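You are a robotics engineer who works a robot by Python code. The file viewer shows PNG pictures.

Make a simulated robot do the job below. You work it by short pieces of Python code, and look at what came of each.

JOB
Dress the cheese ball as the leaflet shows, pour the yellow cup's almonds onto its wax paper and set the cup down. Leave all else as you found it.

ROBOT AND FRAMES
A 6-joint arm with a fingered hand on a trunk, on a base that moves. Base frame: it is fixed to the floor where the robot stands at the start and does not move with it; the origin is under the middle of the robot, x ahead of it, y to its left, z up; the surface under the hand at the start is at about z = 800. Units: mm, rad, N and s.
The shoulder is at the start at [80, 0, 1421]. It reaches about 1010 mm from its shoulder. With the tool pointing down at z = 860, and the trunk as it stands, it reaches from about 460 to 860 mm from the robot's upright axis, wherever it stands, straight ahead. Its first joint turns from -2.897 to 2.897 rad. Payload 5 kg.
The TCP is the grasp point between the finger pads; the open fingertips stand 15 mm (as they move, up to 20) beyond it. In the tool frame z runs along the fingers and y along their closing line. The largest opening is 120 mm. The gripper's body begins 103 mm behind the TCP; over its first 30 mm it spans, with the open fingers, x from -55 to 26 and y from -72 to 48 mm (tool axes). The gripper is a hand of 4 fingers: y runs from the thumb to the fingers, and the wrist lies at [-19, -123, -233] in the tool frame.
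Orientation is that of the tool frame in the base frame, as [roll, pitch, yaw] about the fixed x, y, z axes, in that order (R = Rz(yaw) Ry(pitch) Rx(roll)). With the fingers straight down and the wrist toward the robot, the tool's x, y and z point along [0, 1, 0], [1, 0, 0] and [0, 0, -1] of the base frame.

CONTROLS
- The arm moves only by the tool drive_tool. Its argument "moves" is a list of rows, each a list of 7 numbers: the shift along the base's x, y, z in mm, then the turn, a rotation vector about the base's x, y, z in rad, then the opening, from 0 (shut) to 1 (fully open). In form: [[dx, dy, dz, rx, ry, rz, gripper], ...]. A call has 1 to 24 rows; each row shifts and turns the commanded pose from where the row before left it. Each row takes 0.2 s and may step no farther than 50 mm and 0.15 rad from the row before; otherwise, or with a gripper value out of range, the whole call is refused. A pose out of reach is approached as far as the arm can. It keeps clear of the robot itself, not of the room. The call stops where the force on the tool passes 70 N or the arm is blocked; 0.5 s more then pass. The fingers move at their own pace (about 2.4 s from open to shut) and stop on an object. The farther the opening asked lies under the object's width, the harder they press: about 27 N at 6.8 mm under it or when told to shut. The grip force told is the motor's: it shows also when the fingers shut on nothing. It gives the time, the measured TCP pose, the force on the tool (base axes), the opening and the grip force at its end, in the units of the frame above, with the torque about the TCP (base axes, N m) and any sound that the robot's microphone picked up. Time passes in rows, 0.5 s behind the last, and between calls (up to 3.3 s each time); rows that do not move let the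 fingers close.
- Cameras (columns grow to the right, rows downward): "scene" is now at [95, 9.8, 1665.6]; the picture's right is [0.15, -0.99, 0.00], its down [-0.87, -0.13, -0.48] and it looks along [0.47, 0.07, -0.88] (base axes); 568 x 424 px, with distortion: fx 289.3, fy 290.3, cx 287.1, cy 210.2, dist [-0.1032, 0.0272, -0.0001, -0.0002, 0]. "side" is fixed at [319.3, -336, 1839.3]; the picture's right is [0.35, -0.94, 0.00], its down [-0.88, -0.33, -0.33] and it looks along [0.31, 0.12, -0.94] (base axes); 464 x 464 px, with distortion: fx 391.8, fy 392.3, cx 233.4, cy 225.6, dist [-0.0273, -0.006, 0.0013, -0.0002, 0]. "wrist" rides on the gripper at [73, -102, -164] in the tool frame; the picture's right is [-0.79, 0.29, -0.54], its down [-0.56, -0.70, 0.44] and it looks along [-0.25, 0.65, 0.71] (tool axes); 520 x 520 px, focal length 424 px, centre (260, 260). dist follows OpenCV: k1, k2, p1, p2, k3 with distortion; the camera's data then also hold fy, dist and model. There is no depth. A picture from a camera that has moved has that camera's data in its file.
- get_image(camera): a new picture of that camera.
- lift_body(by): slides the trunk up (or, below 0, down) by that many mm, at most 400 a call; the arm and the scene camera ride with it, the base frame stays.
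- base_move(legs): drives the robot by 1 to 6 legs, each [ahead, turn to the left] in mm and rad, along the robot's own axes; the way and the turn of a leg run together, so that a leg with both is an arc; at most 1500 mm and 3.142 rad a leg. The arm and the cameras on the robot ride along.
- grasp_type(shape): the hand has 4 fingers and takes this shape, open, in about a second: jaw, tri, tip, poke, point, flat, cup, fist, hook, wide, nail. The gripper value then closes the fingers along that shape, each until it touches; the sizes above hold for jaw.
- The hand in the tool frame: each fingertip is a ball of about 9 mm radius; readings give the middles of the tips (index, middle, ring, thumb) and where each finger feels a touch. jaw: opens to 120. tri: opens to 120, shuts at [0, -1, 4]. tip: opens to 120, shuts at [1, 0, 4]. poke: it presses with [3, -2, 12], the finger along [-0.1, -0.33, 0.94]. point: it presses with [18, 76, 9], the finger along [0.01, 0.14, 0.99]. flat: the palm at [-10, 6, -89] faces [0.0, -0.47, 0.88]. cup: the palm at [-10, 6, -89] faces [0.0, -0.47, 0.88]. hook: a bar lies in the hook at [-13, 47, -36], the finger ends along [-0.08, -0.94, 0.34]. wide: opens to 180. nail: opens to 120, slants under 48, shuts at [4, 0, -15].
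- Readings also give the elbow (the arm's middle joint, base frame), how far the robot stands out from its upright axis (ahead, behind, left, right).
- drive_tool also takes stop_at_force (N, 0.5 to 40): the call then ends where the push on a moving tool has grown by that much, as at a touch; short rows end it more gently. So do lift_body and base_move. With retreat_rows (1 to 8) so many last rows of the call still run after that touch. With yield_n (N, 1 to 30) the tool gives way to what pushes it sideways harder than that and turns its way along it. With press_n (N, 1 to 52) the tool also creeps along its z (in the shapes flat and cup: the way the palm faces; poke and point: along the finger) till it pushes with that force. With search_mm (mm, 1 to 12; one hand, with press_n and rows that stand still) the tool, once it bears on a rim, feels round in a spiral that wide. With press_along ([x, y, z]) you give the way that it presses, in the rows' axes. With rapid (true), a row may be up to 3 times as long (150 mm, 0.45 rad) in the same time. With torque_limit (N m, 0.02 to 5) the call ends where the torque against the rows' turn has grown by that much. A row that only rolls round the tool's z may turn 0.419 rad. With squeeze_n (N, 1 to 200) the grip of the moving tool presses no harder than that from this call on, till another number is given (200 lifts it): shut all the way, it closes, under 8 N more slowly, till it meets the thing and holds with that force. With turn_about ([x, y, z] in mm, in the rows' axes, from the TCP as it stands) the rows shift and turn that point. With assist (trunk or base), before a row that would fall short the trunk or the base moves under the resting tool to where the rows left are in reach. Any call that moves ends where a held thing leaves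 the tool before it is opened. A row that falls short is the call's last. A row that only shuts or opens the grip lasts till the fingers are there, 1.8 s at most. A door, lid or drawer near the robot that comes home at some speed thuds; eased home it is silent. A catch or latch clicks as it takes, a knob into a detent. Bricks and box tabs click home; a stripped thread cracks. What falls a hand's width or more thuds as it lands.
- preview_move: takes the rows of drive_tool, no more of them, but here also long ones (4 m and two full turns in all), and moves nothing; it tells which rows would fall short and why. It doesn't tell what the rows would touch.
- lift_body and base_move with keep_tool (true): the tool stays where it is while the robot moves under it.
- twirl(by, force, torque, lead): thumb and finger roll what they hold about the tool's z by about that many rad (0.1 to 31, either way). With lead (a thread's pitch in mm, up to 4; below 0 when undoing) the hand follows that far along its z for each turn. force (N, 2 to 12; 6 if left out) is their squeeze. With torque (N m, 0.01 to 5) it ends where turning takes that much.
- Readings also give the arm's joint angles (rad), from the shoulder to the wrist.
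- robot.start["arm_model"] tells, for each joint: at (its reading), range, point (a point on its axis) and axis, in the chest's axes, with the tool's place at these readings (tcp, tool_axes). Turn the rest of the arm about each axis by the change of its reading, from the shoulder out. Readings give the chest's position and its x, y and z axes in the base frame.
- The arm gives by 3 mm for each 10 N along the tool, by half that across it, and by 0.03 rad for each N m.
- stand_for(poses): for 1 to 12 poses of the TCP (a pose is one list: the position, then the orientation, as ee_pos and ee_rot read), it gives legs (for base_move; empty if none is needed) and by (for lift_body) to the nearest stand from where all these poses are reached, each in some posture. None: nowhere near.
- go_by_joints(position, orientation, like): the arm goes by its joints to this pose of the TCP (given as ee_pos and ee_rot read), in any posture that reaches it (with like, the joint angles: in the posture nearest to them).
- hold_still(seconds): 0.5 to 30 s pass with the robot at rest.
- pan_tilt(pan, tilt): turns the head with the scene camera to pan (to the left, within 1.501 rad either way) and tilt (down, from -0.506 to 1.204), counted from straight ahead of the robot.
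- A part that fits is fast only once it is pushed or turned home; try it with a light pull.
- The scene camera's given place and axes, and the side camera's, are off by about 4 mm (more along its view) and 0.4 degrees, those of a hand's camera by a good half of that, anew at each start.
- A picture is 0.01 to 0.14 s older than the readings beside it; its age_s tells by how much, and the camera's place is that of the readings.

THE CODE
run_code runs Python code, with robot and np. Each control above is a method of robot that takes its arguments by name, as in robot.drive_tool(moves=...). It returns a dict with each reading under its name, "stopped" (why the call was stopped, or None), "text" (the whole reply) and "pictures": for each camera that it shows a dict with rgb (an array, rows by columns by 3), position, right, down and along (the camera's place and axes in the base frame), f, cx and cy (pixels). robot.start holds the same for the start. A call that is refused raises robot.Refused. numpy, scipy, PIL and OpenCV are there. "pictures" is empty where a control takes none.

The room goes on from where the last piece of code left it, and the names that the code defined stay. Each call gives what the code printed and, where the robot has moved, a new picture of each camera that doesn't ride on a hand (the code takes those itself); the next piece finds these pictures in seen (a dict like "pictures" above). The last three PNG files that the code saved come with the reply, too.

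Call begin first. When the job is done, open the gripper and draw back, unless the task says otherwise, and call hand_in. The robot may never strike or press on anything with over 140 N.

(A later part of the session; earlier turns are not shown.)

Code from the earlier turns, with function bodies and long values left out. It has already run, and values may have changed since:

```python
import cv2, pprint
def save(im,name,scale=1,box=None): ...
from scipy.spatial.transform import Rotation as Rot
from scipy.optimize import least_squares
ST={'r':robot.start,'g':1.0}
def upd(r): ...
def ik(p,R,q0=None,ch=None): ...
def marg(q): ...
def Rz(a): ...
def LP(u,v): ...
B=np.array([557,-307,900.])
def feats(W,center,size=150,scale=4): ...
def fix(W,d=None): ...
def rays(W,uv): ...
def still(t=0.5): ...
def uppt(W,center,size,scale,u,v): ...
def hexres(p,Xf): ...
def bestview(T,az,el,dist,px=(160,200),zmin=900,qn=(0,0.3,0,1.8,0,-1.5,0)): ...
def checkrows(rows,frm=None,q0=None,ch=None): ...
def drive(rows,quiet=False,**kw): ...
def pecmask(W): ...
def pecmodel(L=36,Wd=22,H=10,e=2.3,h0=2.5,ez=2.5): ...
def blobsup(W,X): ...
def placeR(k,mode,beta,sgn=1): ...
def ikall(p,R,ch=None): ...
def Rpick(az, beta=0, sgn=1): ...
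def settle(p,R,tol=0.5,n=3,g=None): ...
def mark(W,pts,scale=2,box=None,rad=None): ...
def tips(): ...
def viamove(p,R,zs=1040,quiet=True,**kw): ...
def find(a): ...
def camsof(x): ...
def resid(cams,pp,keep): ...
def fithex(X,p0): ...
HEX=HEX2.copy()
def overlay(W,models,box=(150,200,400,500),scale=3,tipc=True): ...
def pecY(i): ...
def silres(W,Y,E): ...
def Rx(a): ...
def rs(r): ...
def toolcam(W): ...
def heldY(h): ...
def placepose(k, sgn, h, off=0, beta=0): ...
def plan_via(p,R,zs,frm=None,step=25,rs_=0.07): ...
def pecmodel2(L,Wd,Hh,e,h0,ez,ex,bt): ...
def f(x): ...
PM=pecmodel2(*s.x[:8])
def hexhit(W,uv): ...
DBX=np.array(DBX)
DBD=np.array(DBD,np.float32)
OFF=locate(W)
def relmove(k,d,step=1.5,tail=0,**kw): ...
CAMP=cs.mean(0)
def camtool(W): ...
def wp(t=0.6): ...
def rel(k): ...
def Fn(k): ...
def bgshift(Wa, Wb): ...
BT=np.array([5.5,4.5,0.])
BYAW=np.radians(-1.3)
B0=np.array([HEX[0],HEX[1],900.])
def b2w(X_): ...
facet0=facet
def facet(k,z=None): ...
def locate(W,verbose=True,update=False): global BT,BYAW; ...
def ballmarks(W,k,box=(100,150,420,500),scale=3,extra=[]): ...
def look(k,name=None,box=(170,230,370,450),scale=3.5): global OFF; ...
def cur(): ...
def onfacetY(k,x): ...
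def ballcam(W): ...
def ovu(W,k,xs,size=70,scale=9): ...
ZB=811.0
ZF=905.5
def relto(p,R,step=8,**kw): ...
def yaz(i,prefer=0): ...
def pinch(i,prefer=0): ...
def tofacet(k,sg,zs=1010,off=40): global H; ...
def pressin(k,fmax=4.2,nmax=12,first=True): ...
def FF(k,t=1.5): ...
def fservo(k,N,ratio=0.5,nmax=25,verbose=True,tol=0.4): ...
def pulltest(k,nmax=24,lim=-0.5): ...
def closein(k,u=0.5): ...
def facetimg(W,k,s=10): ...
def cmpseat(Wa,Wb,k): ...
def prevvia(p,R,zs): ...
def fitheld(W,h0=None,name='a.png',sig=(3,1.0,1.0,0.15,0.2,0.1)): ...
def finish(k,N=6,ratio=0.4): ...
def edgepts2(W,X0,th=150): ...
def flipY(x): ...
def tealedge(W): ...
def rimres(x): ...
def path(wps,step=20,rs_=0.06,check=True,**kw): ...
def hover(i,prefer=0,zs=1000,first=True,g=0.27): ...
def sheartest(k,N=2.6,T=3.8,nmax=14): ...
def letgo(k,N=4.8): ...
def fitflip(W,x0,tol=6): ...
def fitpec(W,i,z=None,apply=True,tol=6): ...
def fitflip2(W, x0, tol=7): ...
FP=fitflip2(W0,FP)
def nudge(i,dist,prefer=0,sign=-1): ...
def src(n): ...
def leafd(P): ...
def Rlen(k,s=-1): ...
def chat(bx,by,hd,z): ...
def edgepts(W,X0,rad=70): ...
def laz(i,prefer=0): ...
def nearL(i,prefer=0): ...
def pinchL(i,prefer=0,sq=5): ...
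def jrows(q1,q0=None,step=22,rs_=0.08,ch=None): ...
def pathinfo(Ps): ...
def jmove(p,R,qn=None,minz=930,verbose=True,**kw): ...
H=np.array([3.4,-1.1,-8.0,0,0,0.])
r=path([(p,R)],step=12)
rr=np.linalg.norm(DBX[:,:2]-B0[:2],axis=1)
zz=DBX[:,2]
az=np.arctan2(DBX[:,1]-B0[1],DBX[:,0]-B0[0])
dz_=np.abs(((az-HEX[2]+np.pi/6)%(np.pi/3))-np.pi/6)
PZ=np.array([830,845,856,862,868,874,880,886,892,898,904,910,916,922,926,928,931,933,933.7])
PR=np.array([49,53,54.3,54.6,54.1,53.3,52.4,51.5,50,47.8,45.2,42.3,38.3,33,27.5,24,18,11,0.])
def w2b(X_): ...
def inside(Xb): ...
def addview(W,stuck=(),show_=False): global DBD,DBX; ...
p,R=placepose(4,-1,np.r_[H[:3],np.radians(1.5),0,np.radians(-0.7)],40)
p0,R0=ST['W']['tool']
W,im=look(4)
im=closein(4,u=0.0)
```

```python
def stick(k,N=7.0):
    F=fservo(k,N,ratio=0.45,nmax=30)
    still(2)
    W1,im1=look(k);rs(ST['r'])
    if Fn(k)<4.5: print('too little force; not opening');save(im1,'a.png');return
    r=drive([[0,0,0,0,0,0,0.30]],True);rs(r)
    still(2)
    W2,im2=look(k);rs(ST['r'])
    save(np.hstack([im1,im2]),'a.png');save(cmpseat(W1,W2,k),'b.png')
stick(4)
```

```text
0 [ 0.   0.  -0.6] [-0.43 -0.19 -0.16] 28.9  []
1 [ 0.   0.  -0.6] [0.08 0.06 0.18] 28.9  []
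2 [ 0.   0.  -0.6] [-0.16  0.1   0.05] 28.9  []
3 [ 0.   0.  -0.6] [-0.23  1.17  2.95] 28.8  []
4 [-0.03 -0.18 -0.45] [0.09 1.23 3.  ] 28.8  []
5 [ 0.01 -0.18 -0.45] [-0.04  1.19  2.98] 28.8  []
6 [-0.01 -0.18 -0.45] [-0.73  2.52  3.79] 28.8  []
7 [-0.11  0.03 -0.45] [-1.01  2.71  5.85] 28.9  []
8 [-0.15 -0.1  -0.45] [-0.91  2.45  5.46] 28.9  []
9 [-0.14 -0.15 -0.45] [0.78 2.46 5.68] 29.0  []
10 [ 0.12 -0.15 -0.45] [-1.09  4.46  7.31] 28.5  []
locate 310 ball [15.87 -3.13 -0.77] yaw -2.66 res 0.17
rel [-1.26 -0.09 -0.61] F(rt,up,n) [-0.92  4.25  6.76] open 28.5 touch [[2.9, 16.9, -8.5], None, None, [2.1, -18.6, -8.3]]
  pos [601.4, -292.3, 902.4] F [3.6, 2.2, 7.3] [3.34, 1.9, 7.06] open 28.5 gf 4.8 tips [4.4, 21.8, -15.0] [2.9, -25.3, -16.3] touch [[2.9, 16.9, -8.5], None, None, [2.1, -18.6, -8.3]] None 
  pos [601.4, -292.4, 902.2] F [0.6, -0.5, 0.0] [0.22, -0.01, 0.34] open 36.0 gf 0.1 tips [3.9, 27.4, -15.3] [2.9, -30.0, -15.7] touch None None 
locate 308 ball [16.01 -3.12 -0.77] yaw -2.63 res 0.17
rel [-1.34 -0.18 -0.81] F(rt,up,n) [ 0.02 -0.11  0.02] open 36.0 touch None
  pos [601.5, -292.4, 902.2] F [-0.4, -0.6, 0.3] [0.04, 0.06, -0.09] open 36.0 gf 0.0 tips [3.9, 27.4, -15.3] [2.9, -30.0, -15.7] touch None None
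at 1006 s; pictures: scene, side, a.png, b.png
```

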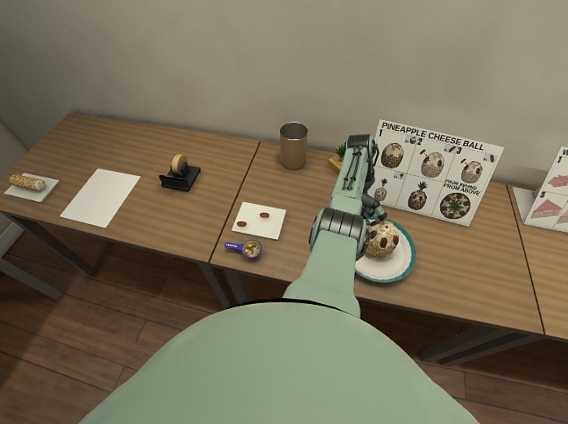

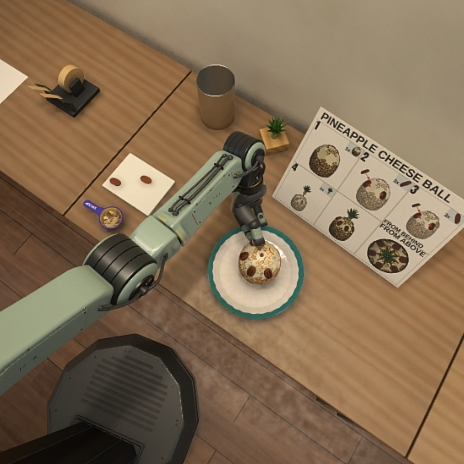

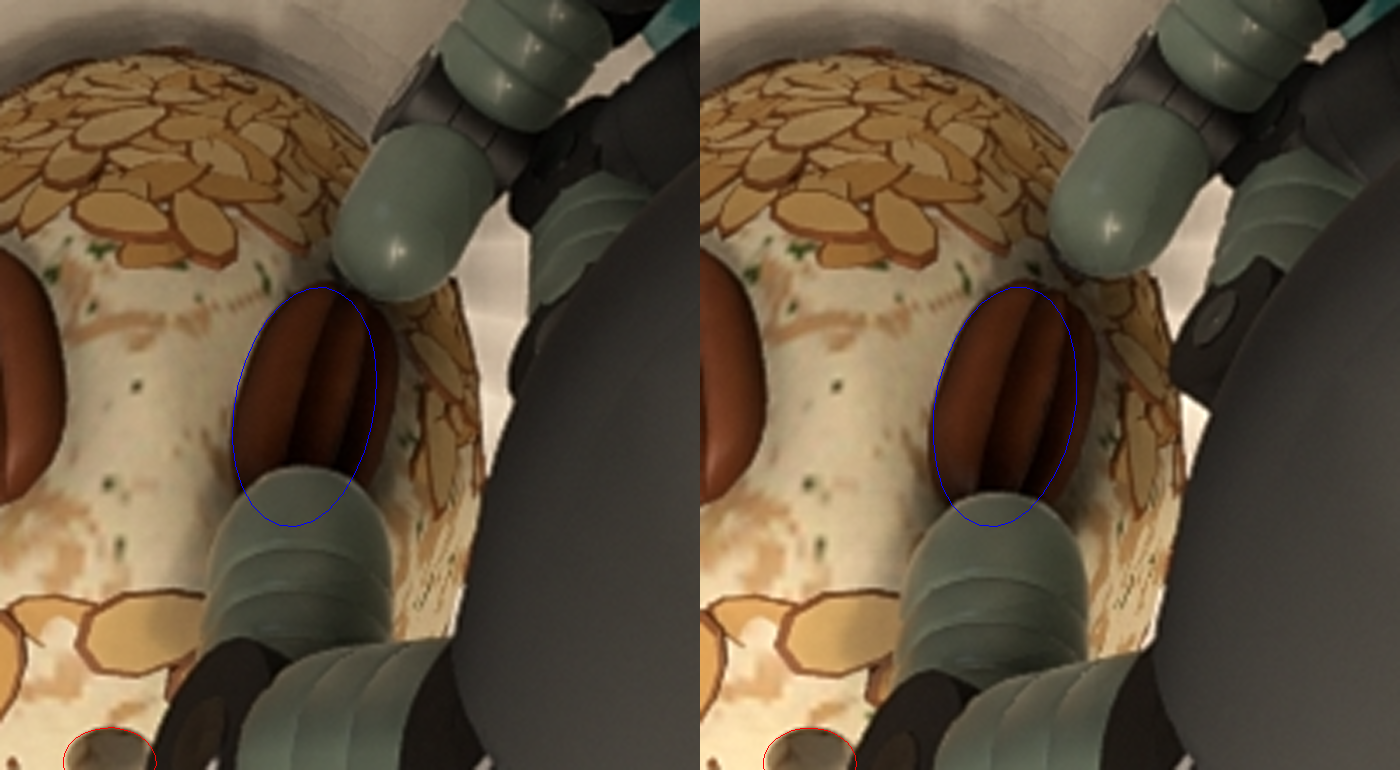

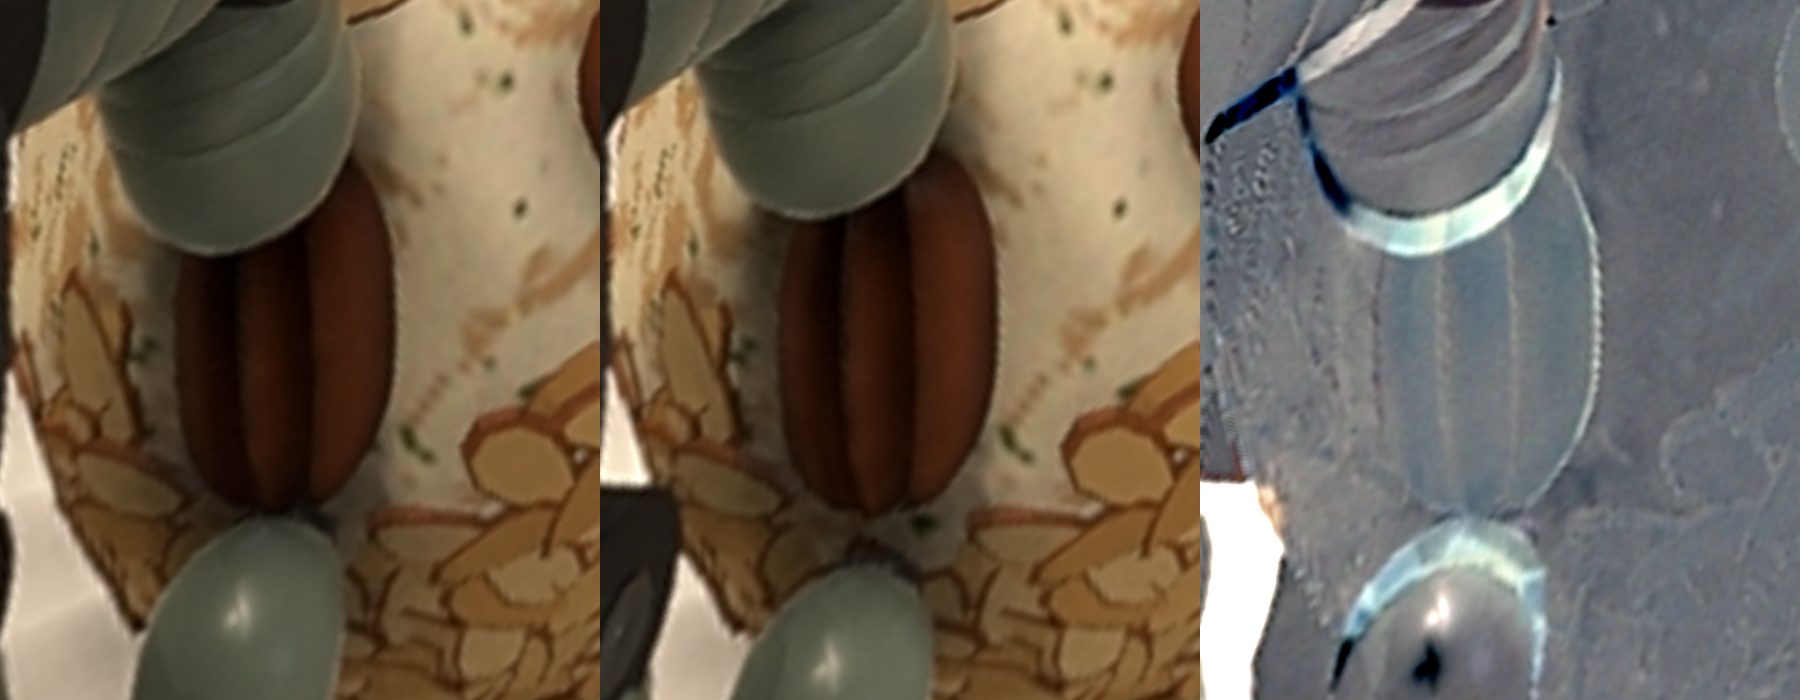

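```python
def leave(k,up=55):
    r=drive([[0,0,0,0,0,0,0.36]],True);rs(r)
    relmove(k,[0,0,10],step=2);relmove(k,[0,0,30],step=7)
    W4,im4=look(k,'a.png',(60,170,420,520),2.5)
    addview(W4)
    p,R=cur();r=path([(p+[0,0,up],R)],step=15);rs(r)
    W5,im5=look(k,'b.png',(0,120,420,520),2)
    return W5
W5=leave(4);addview(W5)
```

```text
pos [601.5, -292.4, 902.2] F [0.4, -0.7, -0.6] [0.07, 0.02, -0.36] open 42.6 gf 0.1 tips [2.4, 30.9, -15.0] [3.0, -31.6, -16.4] touch None None 
locate 361 ball [15.98 -3.45  1.37] yaw -2.82 res 0.12
rel [-0.68 -1.71 35.98] F(rt,up,n) [-0.1   0.29 -0.02] open 43.2 touch None
added 696
  pos [624.9, -269.3, 973.8] F [0.3, -0.2, 0.0] None open 43.2 gf 0.0 tips [2.4, 30.9, -15.0] [2.7, -31.2, -15.8] touch None None 
locate 417 ball [14.34 -3.83  0.75] yaw -2.75 res 0.16
rel [-0.6  45.52 64.36] F(rt,up,n) [ 0.03 -0.15  0.22] open 43.2 touch None
added 686
at 1012 s; pictures: scene, side, a.png, b.png
```

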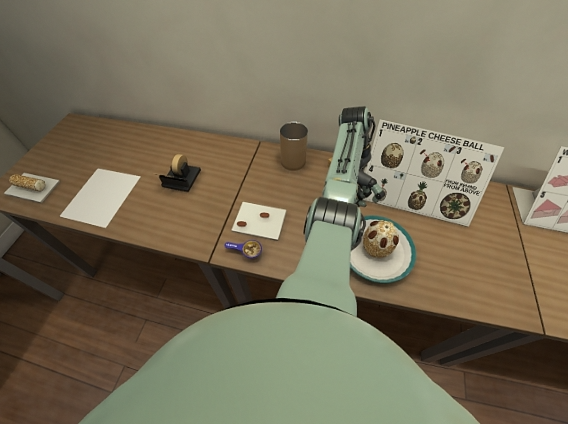

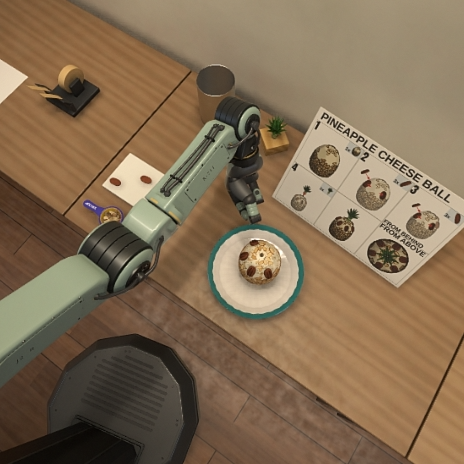

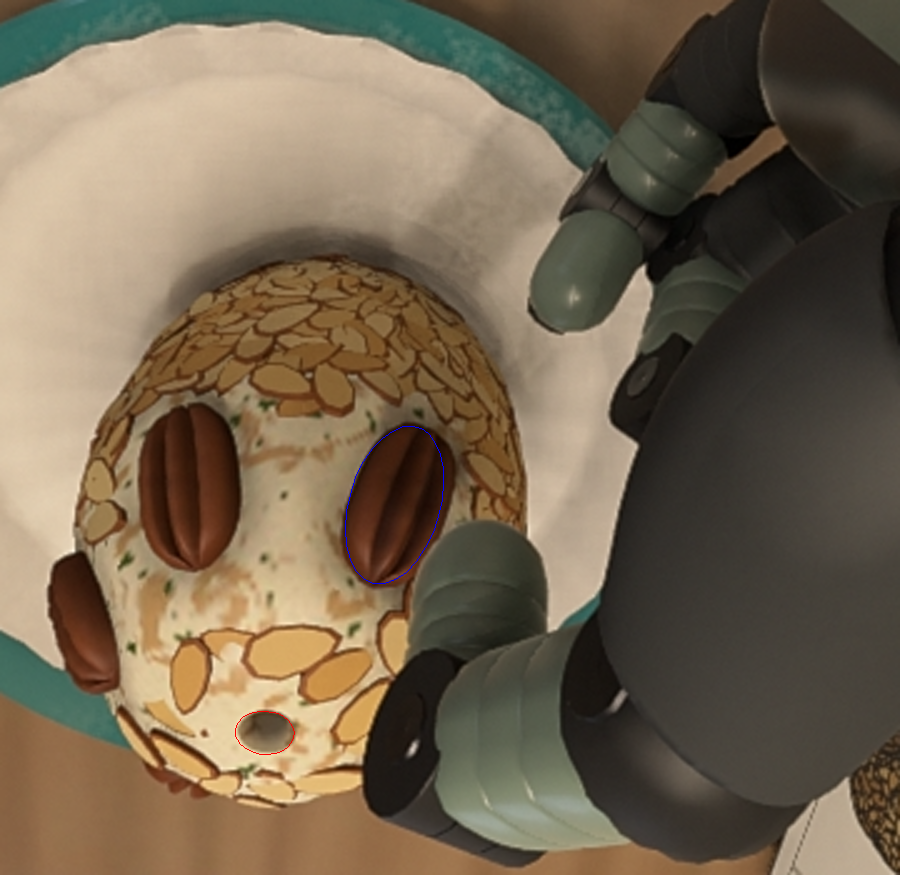

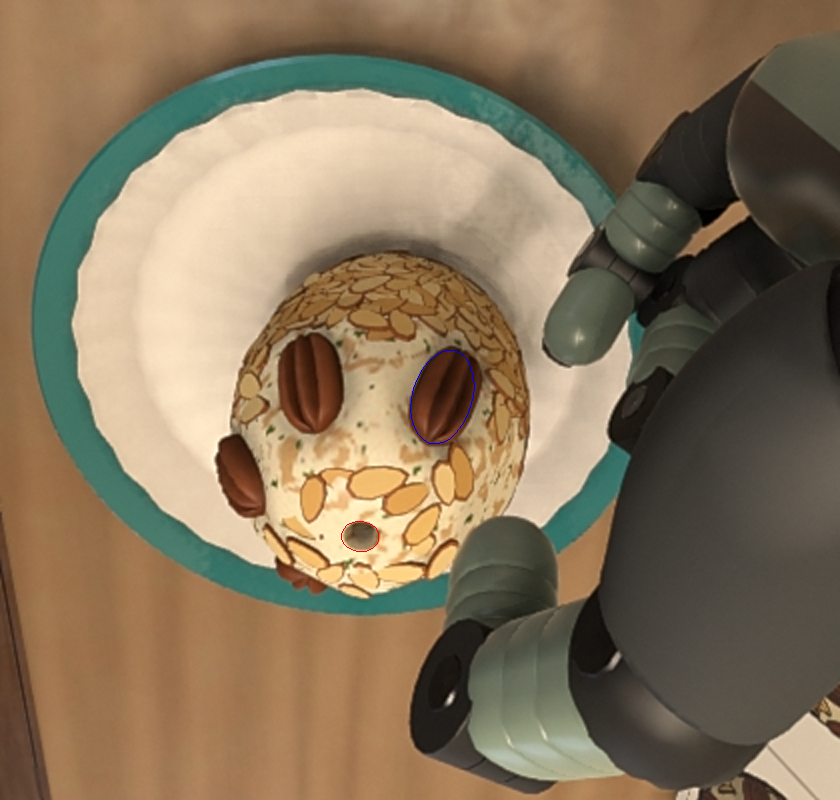

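```python
R=Rpick(-5)
r=jmove(np.array([690,70,960.]),R,minz=900);rs(r)
r=upd(robot.grasp_type(shape='tip'));ST['g']=1.0;print(r['fingertips'])
r=drive([[0,0,0,0,0,0,0.30]],True);print(r['fingertips'],r['opening'])
r=drive([[0,0,0,0,0,0,0.17]],True);print(r['fingertips'],r['opening'])
r=drive([[0,0,0,0,0,0,0.30]],True);print(r['fingertips'],r['opening'])
r=path([([690,70,890.],R)],step=20)
W=fix(wp());save(W['rgb'],'w.png',2)
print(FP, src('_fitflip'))
```

```text
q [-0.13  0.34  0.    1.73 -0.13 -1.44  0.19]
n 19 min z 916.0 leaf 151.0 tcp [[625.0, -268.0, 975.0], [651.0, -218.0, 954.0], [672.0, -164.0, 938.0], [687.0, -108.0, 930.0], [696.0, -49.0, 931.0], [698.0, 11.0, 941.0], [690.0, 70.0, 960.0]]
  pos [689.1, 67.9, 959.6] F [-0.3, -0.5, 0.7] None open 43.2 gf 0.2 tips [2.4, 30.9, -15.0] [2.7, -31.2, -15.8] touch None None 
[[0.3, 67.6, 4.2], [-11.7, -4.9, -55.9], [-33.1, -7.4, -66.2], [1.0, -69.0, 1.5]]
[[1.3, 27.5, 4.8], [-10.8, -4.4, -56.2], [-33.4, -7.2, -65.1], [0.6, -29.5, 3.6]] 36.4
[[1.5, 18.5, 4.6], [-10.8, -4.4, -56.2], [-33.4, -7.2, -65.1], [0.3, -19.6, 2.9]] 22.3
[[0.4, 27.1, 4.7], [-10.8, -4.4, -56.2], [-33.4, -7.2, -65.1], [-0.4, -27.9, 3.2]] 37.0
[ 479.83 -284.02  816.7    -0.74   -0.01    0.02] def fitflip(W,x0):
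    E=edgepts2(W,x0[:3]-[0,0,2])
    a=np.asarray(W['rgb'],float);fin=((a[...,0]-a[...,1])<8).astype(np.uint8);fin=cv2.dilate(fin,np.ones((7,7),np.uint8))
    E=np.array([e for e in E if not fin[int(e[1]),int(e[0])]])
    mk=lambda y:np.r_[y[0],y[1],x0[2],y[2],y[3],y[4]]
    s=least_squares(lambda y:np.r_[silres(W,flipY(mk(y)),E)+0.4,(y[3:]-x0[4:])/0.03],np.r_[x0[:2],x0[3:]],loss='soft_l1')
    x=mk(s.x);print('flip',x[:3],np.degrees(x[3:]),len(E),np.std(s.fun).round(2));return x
at 1023 s; pictures: scene, side, w.png
```

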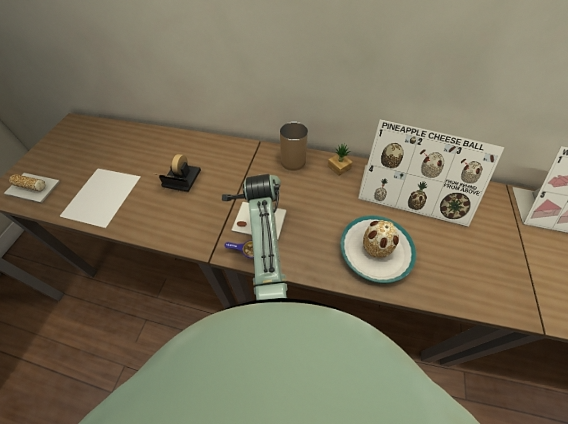

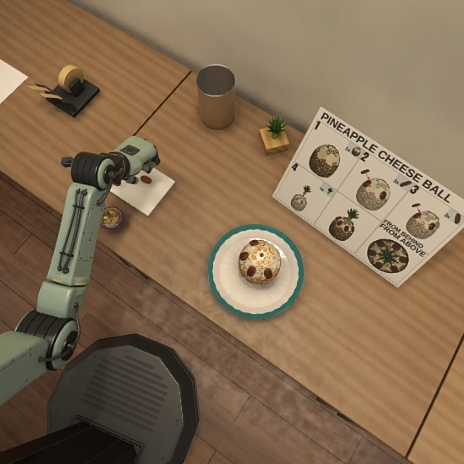

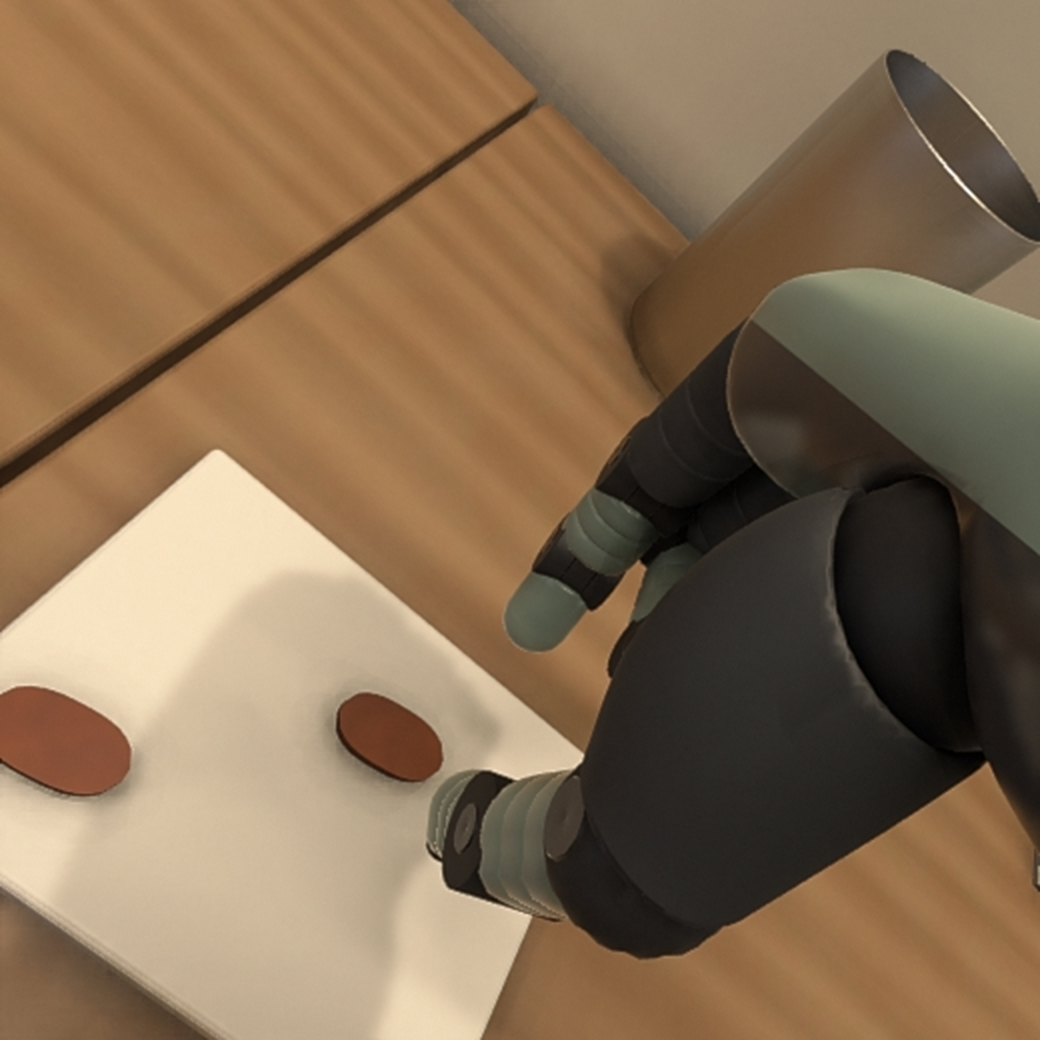

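```python
print(PM.min(0),PM.max(0))
ZT=ZB+PM[:,2].max()
def fitup(W,x0,tol=9):
    E=edgepts(W,x0[:3]-[0,0,2])
    mk=lambda y:np.r_[y[0],y[1],x0[2],y[2],y[3],y[4]]
    s=least_squares(lambda y:np.r_[silres(W,flipY(mk(y)),E)-0.1,(y[3:]-0)/0.02],np.r_[x0[:2],x0[3:]],loss='soft_l1')
    x=mk(s.x);print('up',x[:3],np.degrees(x[3:]),len(E),np.std(s.fun).round(2))
    if np.linalg.norm(x[:2]-x0[:2])>tol: raise RuntimeError('rejected')
    return x
UA=fitup(W,np.array([698,73,ZT,np.radians(85),0,0]));UB=fitup(W,np.array([661,151,ZT,np.radians(85),0,0]))
save(overlay(W,[flipY(UA),flipY(UB)],(0,280,300,460),3.5,False),'a.png')
azA=np.degrees(UA[3])-90
for b,s in ((50,1),(55,1),(55,-1),(60,-1),(65,-1),(70,-1)):
    R=Rpick(azA,b,s);p=np.array([UA[0],UA[1],822 if s>0 else 832])-R@np.array([0.5,0,4])
    q,e=ik(p,R);print(b,s,q,round(e,1),round(marg(q),2),'cam',(p+R@CAMP).round(),'wrist',(p+R@np.array([-19,-123,-233])).round())
```

```text
[-17.49  -9.97   0.  ] [17.49  9.97  8.23]
up [698.33  73.66 819.23] [84.56 -0.13  0.12] 130 0.25
up [660.98 153.38 819.23] [84.36 -0.32 -0.07] 137 0.22
50 1 [-0.47  0.57  0.    0.76 -1.08 -1.26  0.57] 0.0 0.72 cam [613. 258. 874.] wrist [592. 254. 989.]
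55 1 [-0.49  0.64  0.    0.58 -1.16 -1.27  0.65] 0.0 0.54 cam [614. 262. 859.] wrist [593. 267. 974.]
55 -1 [ 0.24  0.32  0.    1.04  1.13 -0.95 -0.31] 0.0 1.01 cam [588. -12. 988.] wrist [ 556. -119.  952.]
60 -1 [ 0.26  0.35  0.    0.94  1.26 -0.97 -0.4 ] 0.0 0.91 cam [586. -26. 979.] wrist [ 556. -129.  934.]
65 -1 [ 0.27  0.39  0.    0.82  1.38 -0.99 -0.49] 0.0 0.79 cam [585. -38. 969.] wrist [ 555. -137.  914.]
70 -1 [ 0.29  0.44  0.    0.67  1.52 -1.02 -0.59] 0.0 0.64 cam [584. -49. 958.] wrist [ 554. -143.  895.]
at 1023 s; pictures: a.png
```

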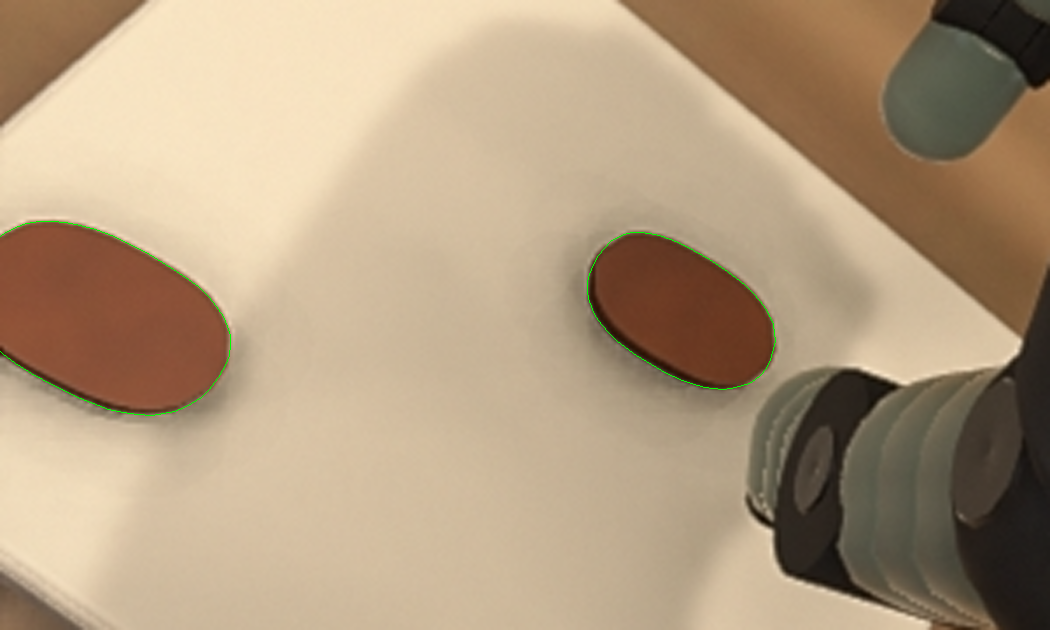

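```python
def tipmid():
    f_=np.array(ST['r']['fingertips']);return (f_[0]+f_[3])/2
def uppose(U,b,z,off=4):
    R=Rpick(np.degrees(U[3])-90,b,1);e=np.array([np.cos(U[3]),np.sin(U[3]),0])
    return np.r_[U[:2],z]+e*off-R@np.array([0.5,-0.5,4.0]),R
p,R=uppose(UA,57,890);p2,_=uppose(UA,57,840)
r=path([(p,R),(p2,R)],step=12,rs_=0.07,stop_at_force=6);rs(r)
W=fix(wp());save(overlay(W,[flipY(UA)],(130,200,400,480),3,True),'a.png')
print(W['tool'][0]+W['tool'][1]@tipmid())
```

```text
pos [699.7, 81.1, 841.8] F [0.5, 0.7, 0.1] None open 37.2 gf 0.0 tips [0.4, 27.1, 4.7] [-0.4, -27.9, 3.2] touch None None 
[699.02  77.92 840.99]
at 1029 s; pictures: scene, side, a.png
```

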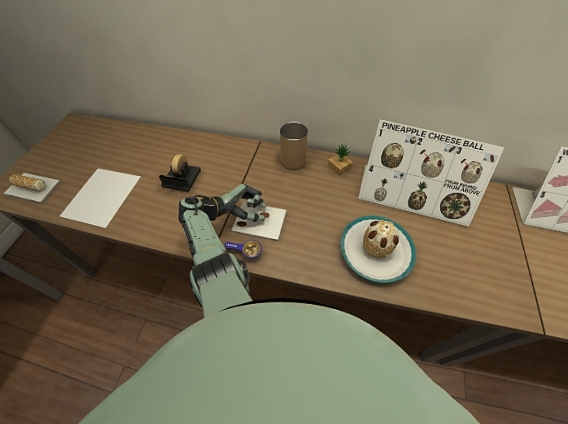

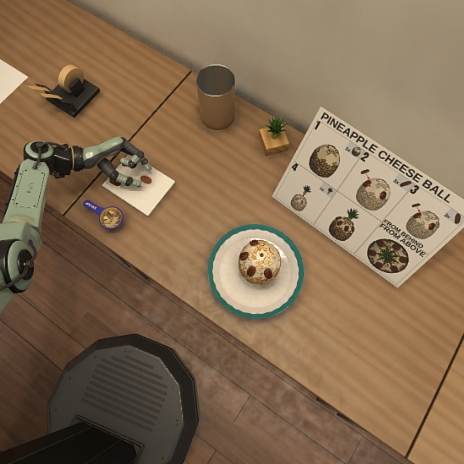

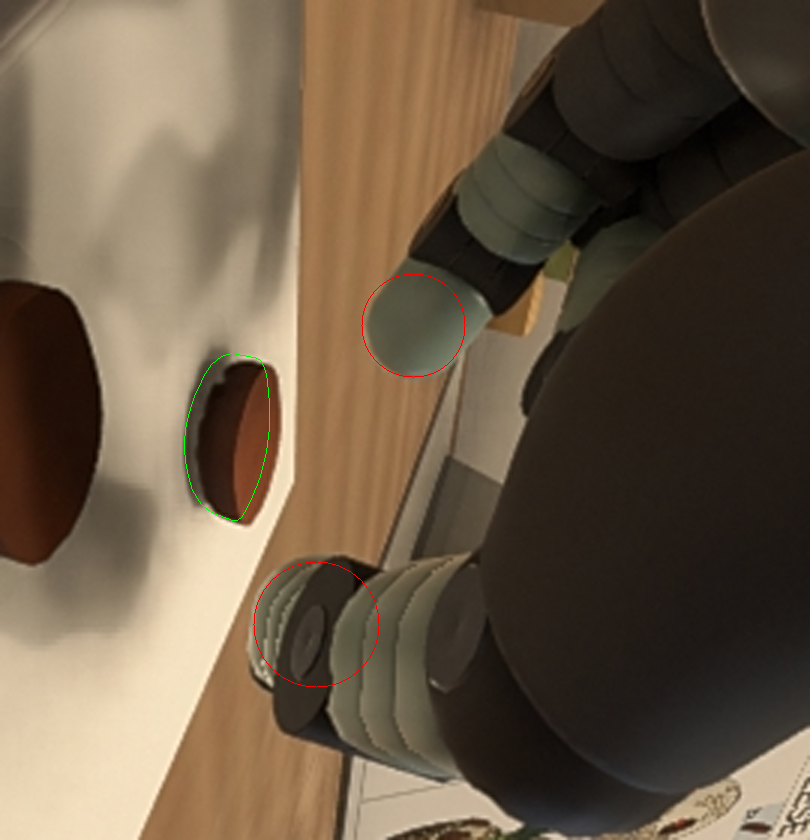

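```python
def relup(W,U):
    E=edgepts(W,U[:3]-[0,0,3]);d=U[:3]-W['position'];d/=np.linalg.norm(d)
    s=least_squares(lambda y:np.r_[silres(W,flipY(U)+y,E)-0.1,(y@d)/0.3,y/5],np.zeros(3),loss='soft_l1')
    p,R=W['tool'];m=p+R@tipmid()-s.x-U[:3];e=np.array([np.cos(U[3]),np.sin(U[3]),0]);w=np.array([e[1],-e[0],0])
    print('off',s.x,'n',len(E),'tips rel top centre (along,across,up)',np.array([m@e,m@w,m[2]]))
    return m,e,w,s.x
m,e,w,o=relup(W,UA)
v=e*4+np.array([0,0,6])-m
r=drive([[*map(float,v/5),0,0,0,ST['g']]]*5,True,stop_at_force=2.5);rs(r)
W=fix(wp());m,e,w,o=relup(W,UA);save(overlay(W,[flipY(UA)+o],(130,200,400,480),3,True),'a.png');rs(ST['r'])
```

```text
off [-0.18 -0.68  1.99] n 95 tips rel top centre (along,across,up) [ 5.01  0.4  19.76]
  pos [700.3, 81.9, 828.7] F [0.2, -0.7, -0.8] None open 37.2 gf 0.0 tips [0.4, 27.1, 4.7] [-0.4, -27.9, 3.2] touch None None 
off [0.72 0.18 0.53] n 64 tips rel top centre (along,across,up) [4.44 1.39 5.97]
  pos [700.6, 82.1, 829.0] F [0.0, -0.4, -0.5] [0.14, -0.32, -0.39] open 37.2 gf 0.0 tips [0.4, 27.1, 4.7] [-0.4, -27.9, 3.2] touch None None
at 1031 s; pictures: scene, side, a.png
```

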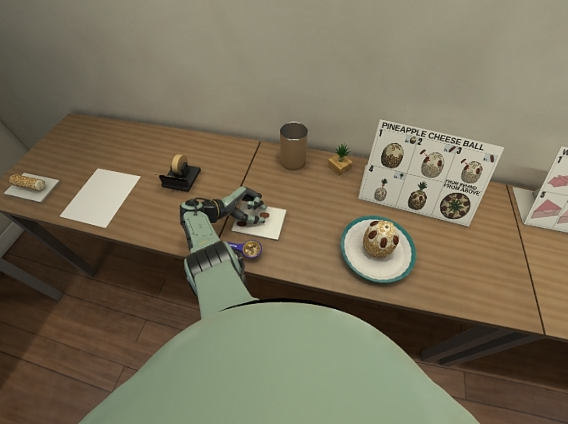

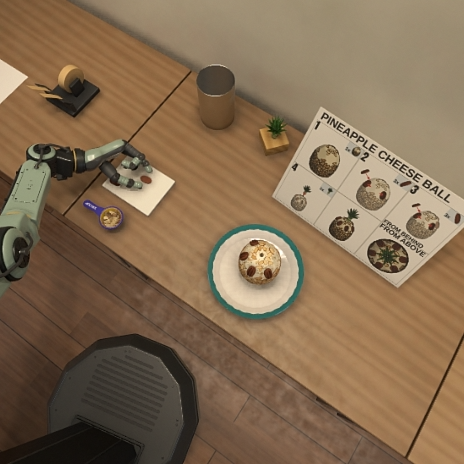

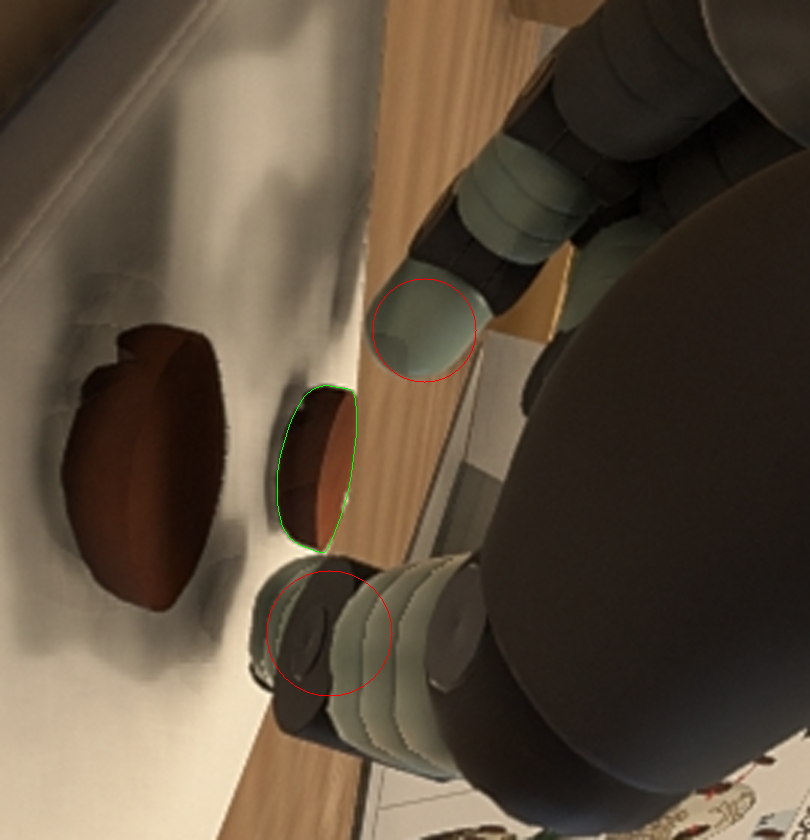

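```python
v=-w*1.2
r=drive([[*map(float,v),0,0,0,ST['g']]],True)
r=drive([[0,0,-0.7,0,0,0,ST['g']]]*12,True,stop_at_force=1.5);rs(r)
W=fix(wp());m,e,w,o=relup(W,UA);save(overlay(W,[flipY(UA)+o],(130,200,400,480),3,False),'a.png');rs(ST['r'])
```

```text
pos [697.8, 80.6, 825.1] rot [3.14, 1.0, 1.471] F [0.1, -0.3, 0.5] M [-0.02, -0.03, -0.04] open 36.9 gf 0.1 q [-0.503, 0.73, 0.0, 0.374, -1.218, -1.262, 0.752] stop stopped in row 9: the force on the tool changed by as much as was asked; the commanded pose now lies on the row's line, as far along as the tool got
    {'touch': [[4.5, 29.2, 14.7], None, None, None], "joints allow a turn about the tool's z of": [0.0, -1.222], 'stopped in row 9': "the force on the tool changed by as much as was asked; the commanded pose now lies on the row's line, as far along as the tool got"}
  pos [697.8, 80.6, 825.1] F [0.1, -0.3, 0.5] None open 36.9 gf 0.1 tips [0.4, 27.1, 4.7] [-0.4, -27.9, 3.2] touch [[4.5, 29.2, 14.7], None, None, None] None stopped in row 9: the force on the tool 
off [-0.02 -0.18  1.06] n 55 tips rel top centre (along,across,up) [5.45 0.05 1.45]
  pos [697.8, 80.6, 825.0] F [-0.6, 0.8, 0.8] [0.14, 0.41, 0.85] open 36.5 gf 0.1 tips [0.4, 27.2, 3.9] [-0.4, -27.9, 3.2] touch [None, None, None, [3.9, -32.4, 15.1]] None
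at 1034 s; pictures: scene, side, a.png
```

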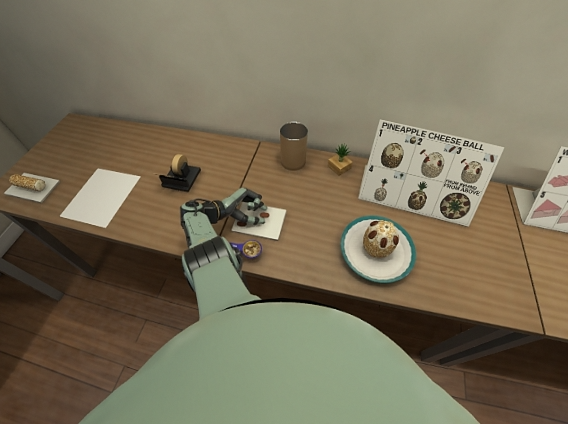

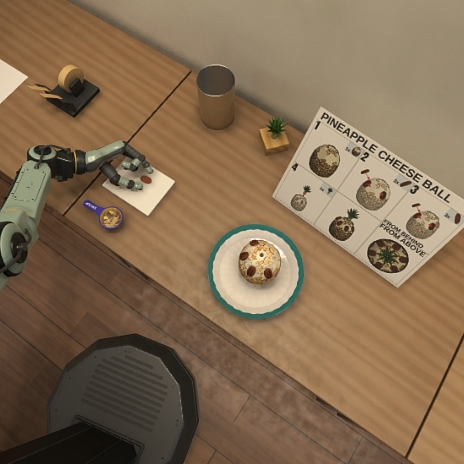

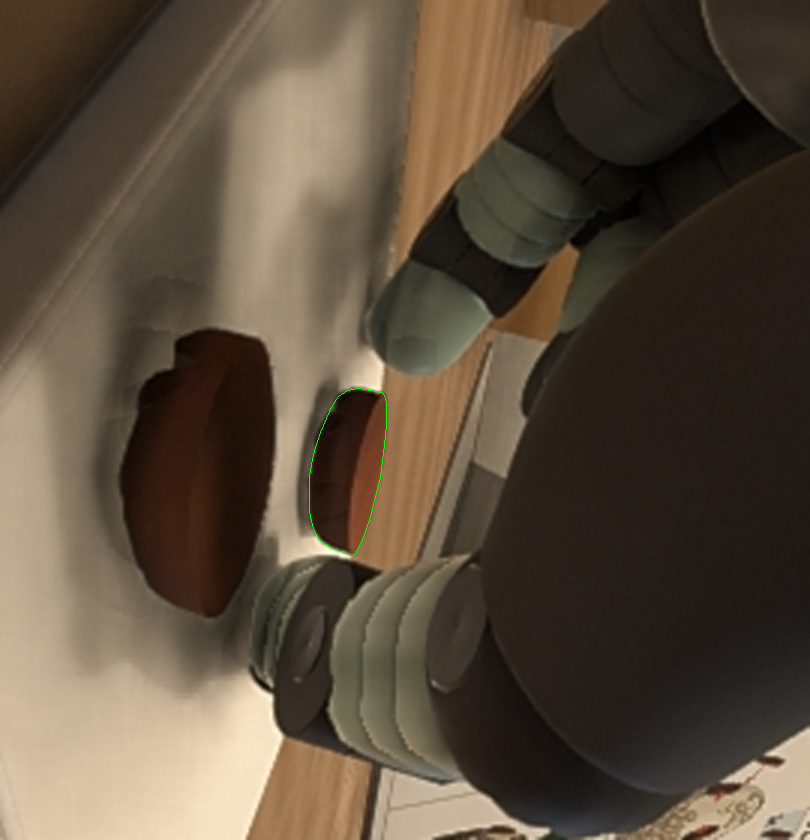

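```python
r=drive([[0,0,0,0,0,0,0.0]]*3,True,squeeze_n=3);rs(r)
W1=fix(wp());rs(ST['r'])
r=drive([[0,0,3,0,0,0,0.0]]*4,True);rs(r)
W2=fix(wp());rs(ST['r'])
save(np.hstack([overlay(W_,[],(150,230,360,450),3.5,False) for W_ in (W1,W2)]),'a.png')
```

```text
pos [700.4, 81.6, 824.9] F [1.8, -0.5, 4.3] [0.4, -0.25, 1.71] open 12.4 gf 2.9 tips [1.4, 15.5, 6.0] [0.3, -19.1, 4.1] touch [[4.3, 14.5, 12.2], None, None, [2.6, -11.3, 5.5]] None 
  pos [700.4, 81.8, 825.0] F [0.6, 0.8, 3.0] [1.14, 0.28, 3.43] open 11.6 gf 3.1 tips [1.4, 15.5, 6.0] [0.3, -19.1, 3.2] touch [[3.3, 12.6, 10.5], None, None, [2.4, -9.7, 5.1]] None 
  pos [699.1, 81.1, 835.6] F [-0.6, 0.4, -0.8] None open 13.3 gf 2.8 tips [2.1, 14.8, 5.0] [0.3, -19.1, 3.2] touch [[1.3, 8.0, 5.2], None, None, [1.2, -11.1, 4.7]] None 
  pos [699.1, 81.0, 835.5] F [-0.2, 0.5, -0.4] [-0.09, -0.22, -0.26] open 13.3 gf 3.2 tips [2.1, 14.8, 5.0] [0.3, -19.1, 3.2] touch [[1.4, 9.3, 5.2], None, None, [1.7, -11.0, 5.6]] None
at 1038 s; pictures: scene, side, a.png
```

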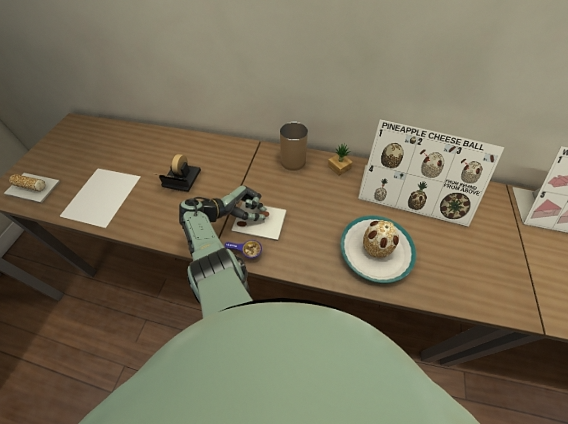

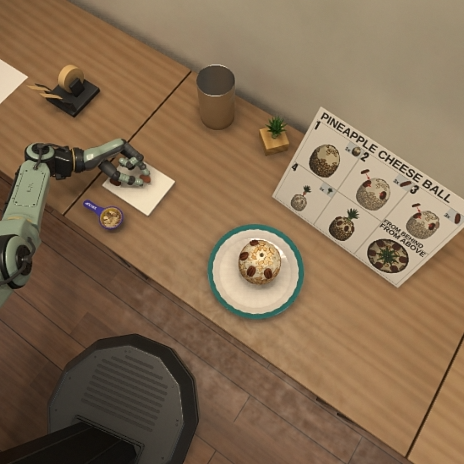

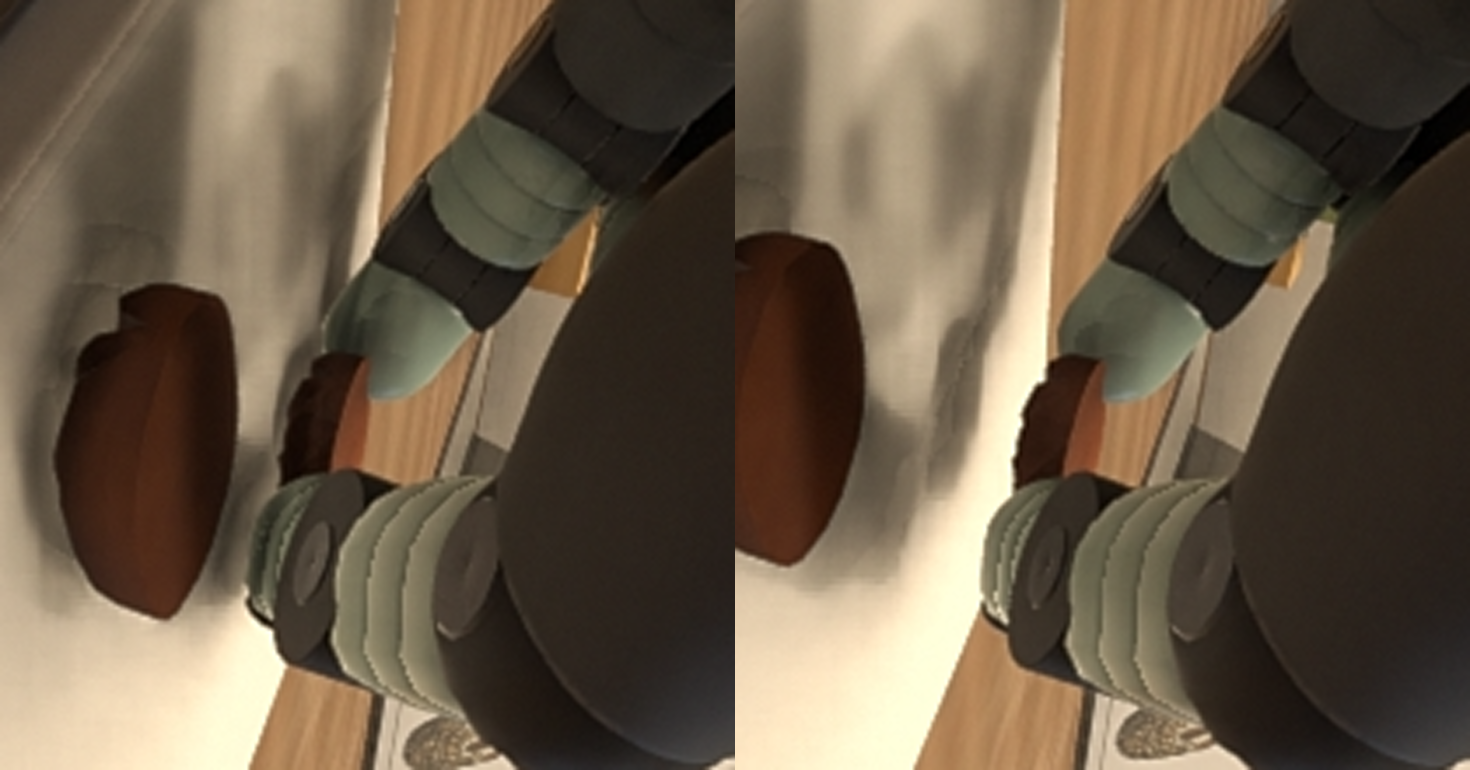

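```python
def leanpose(P,az,b):
    R=Rpick(az,abs(b),1 if b>=0 else -1);return np.array(P,float)-R@np.array([0.8,-1.5,4.5]),R
azA=np.degrees(UA[3])-90
P0=np.array([698.7,78,858]);P1=np.array([672,50,858.])
wps=[leanpose(P0,azA,57)]+[leanpose(P0+(P1-P0)*t,azA+(-10-azA)*t,57-117*t) for t in np.linspace(0,1,9)[1:]]
r=path(wps,step=10,rs_=0.065);rs(r)
W=fix(wp());save(W['rgb'],'w.png',2);rs(ST['r'])
```

```text
pos [673.5, 43.4, 859.5] F [-0.9, 0.1, 0.0] None open 11.8 gf 2.6 tips [1.9, 15.0, 6.3] [0.6, -18.8, 4.6] touch [[1.5, 8.1, 5.6], None, None, [3.4, -11.0, 5.0]] None 
  pos [673.0, 45.1, 859.1] F [-0.5, 0.1, -0.2] [0.03, 0.16, 0.21] open 11.8 gf 3.5 tips [1.9, 15.0, 6.3] [0.6, -18.8, 4.6] touch [[1.7, 8.1, 5.9], None, None, [3.5, -11.1, 5.4]] None
at 1046 s; pictures: scene, side, w.png
```

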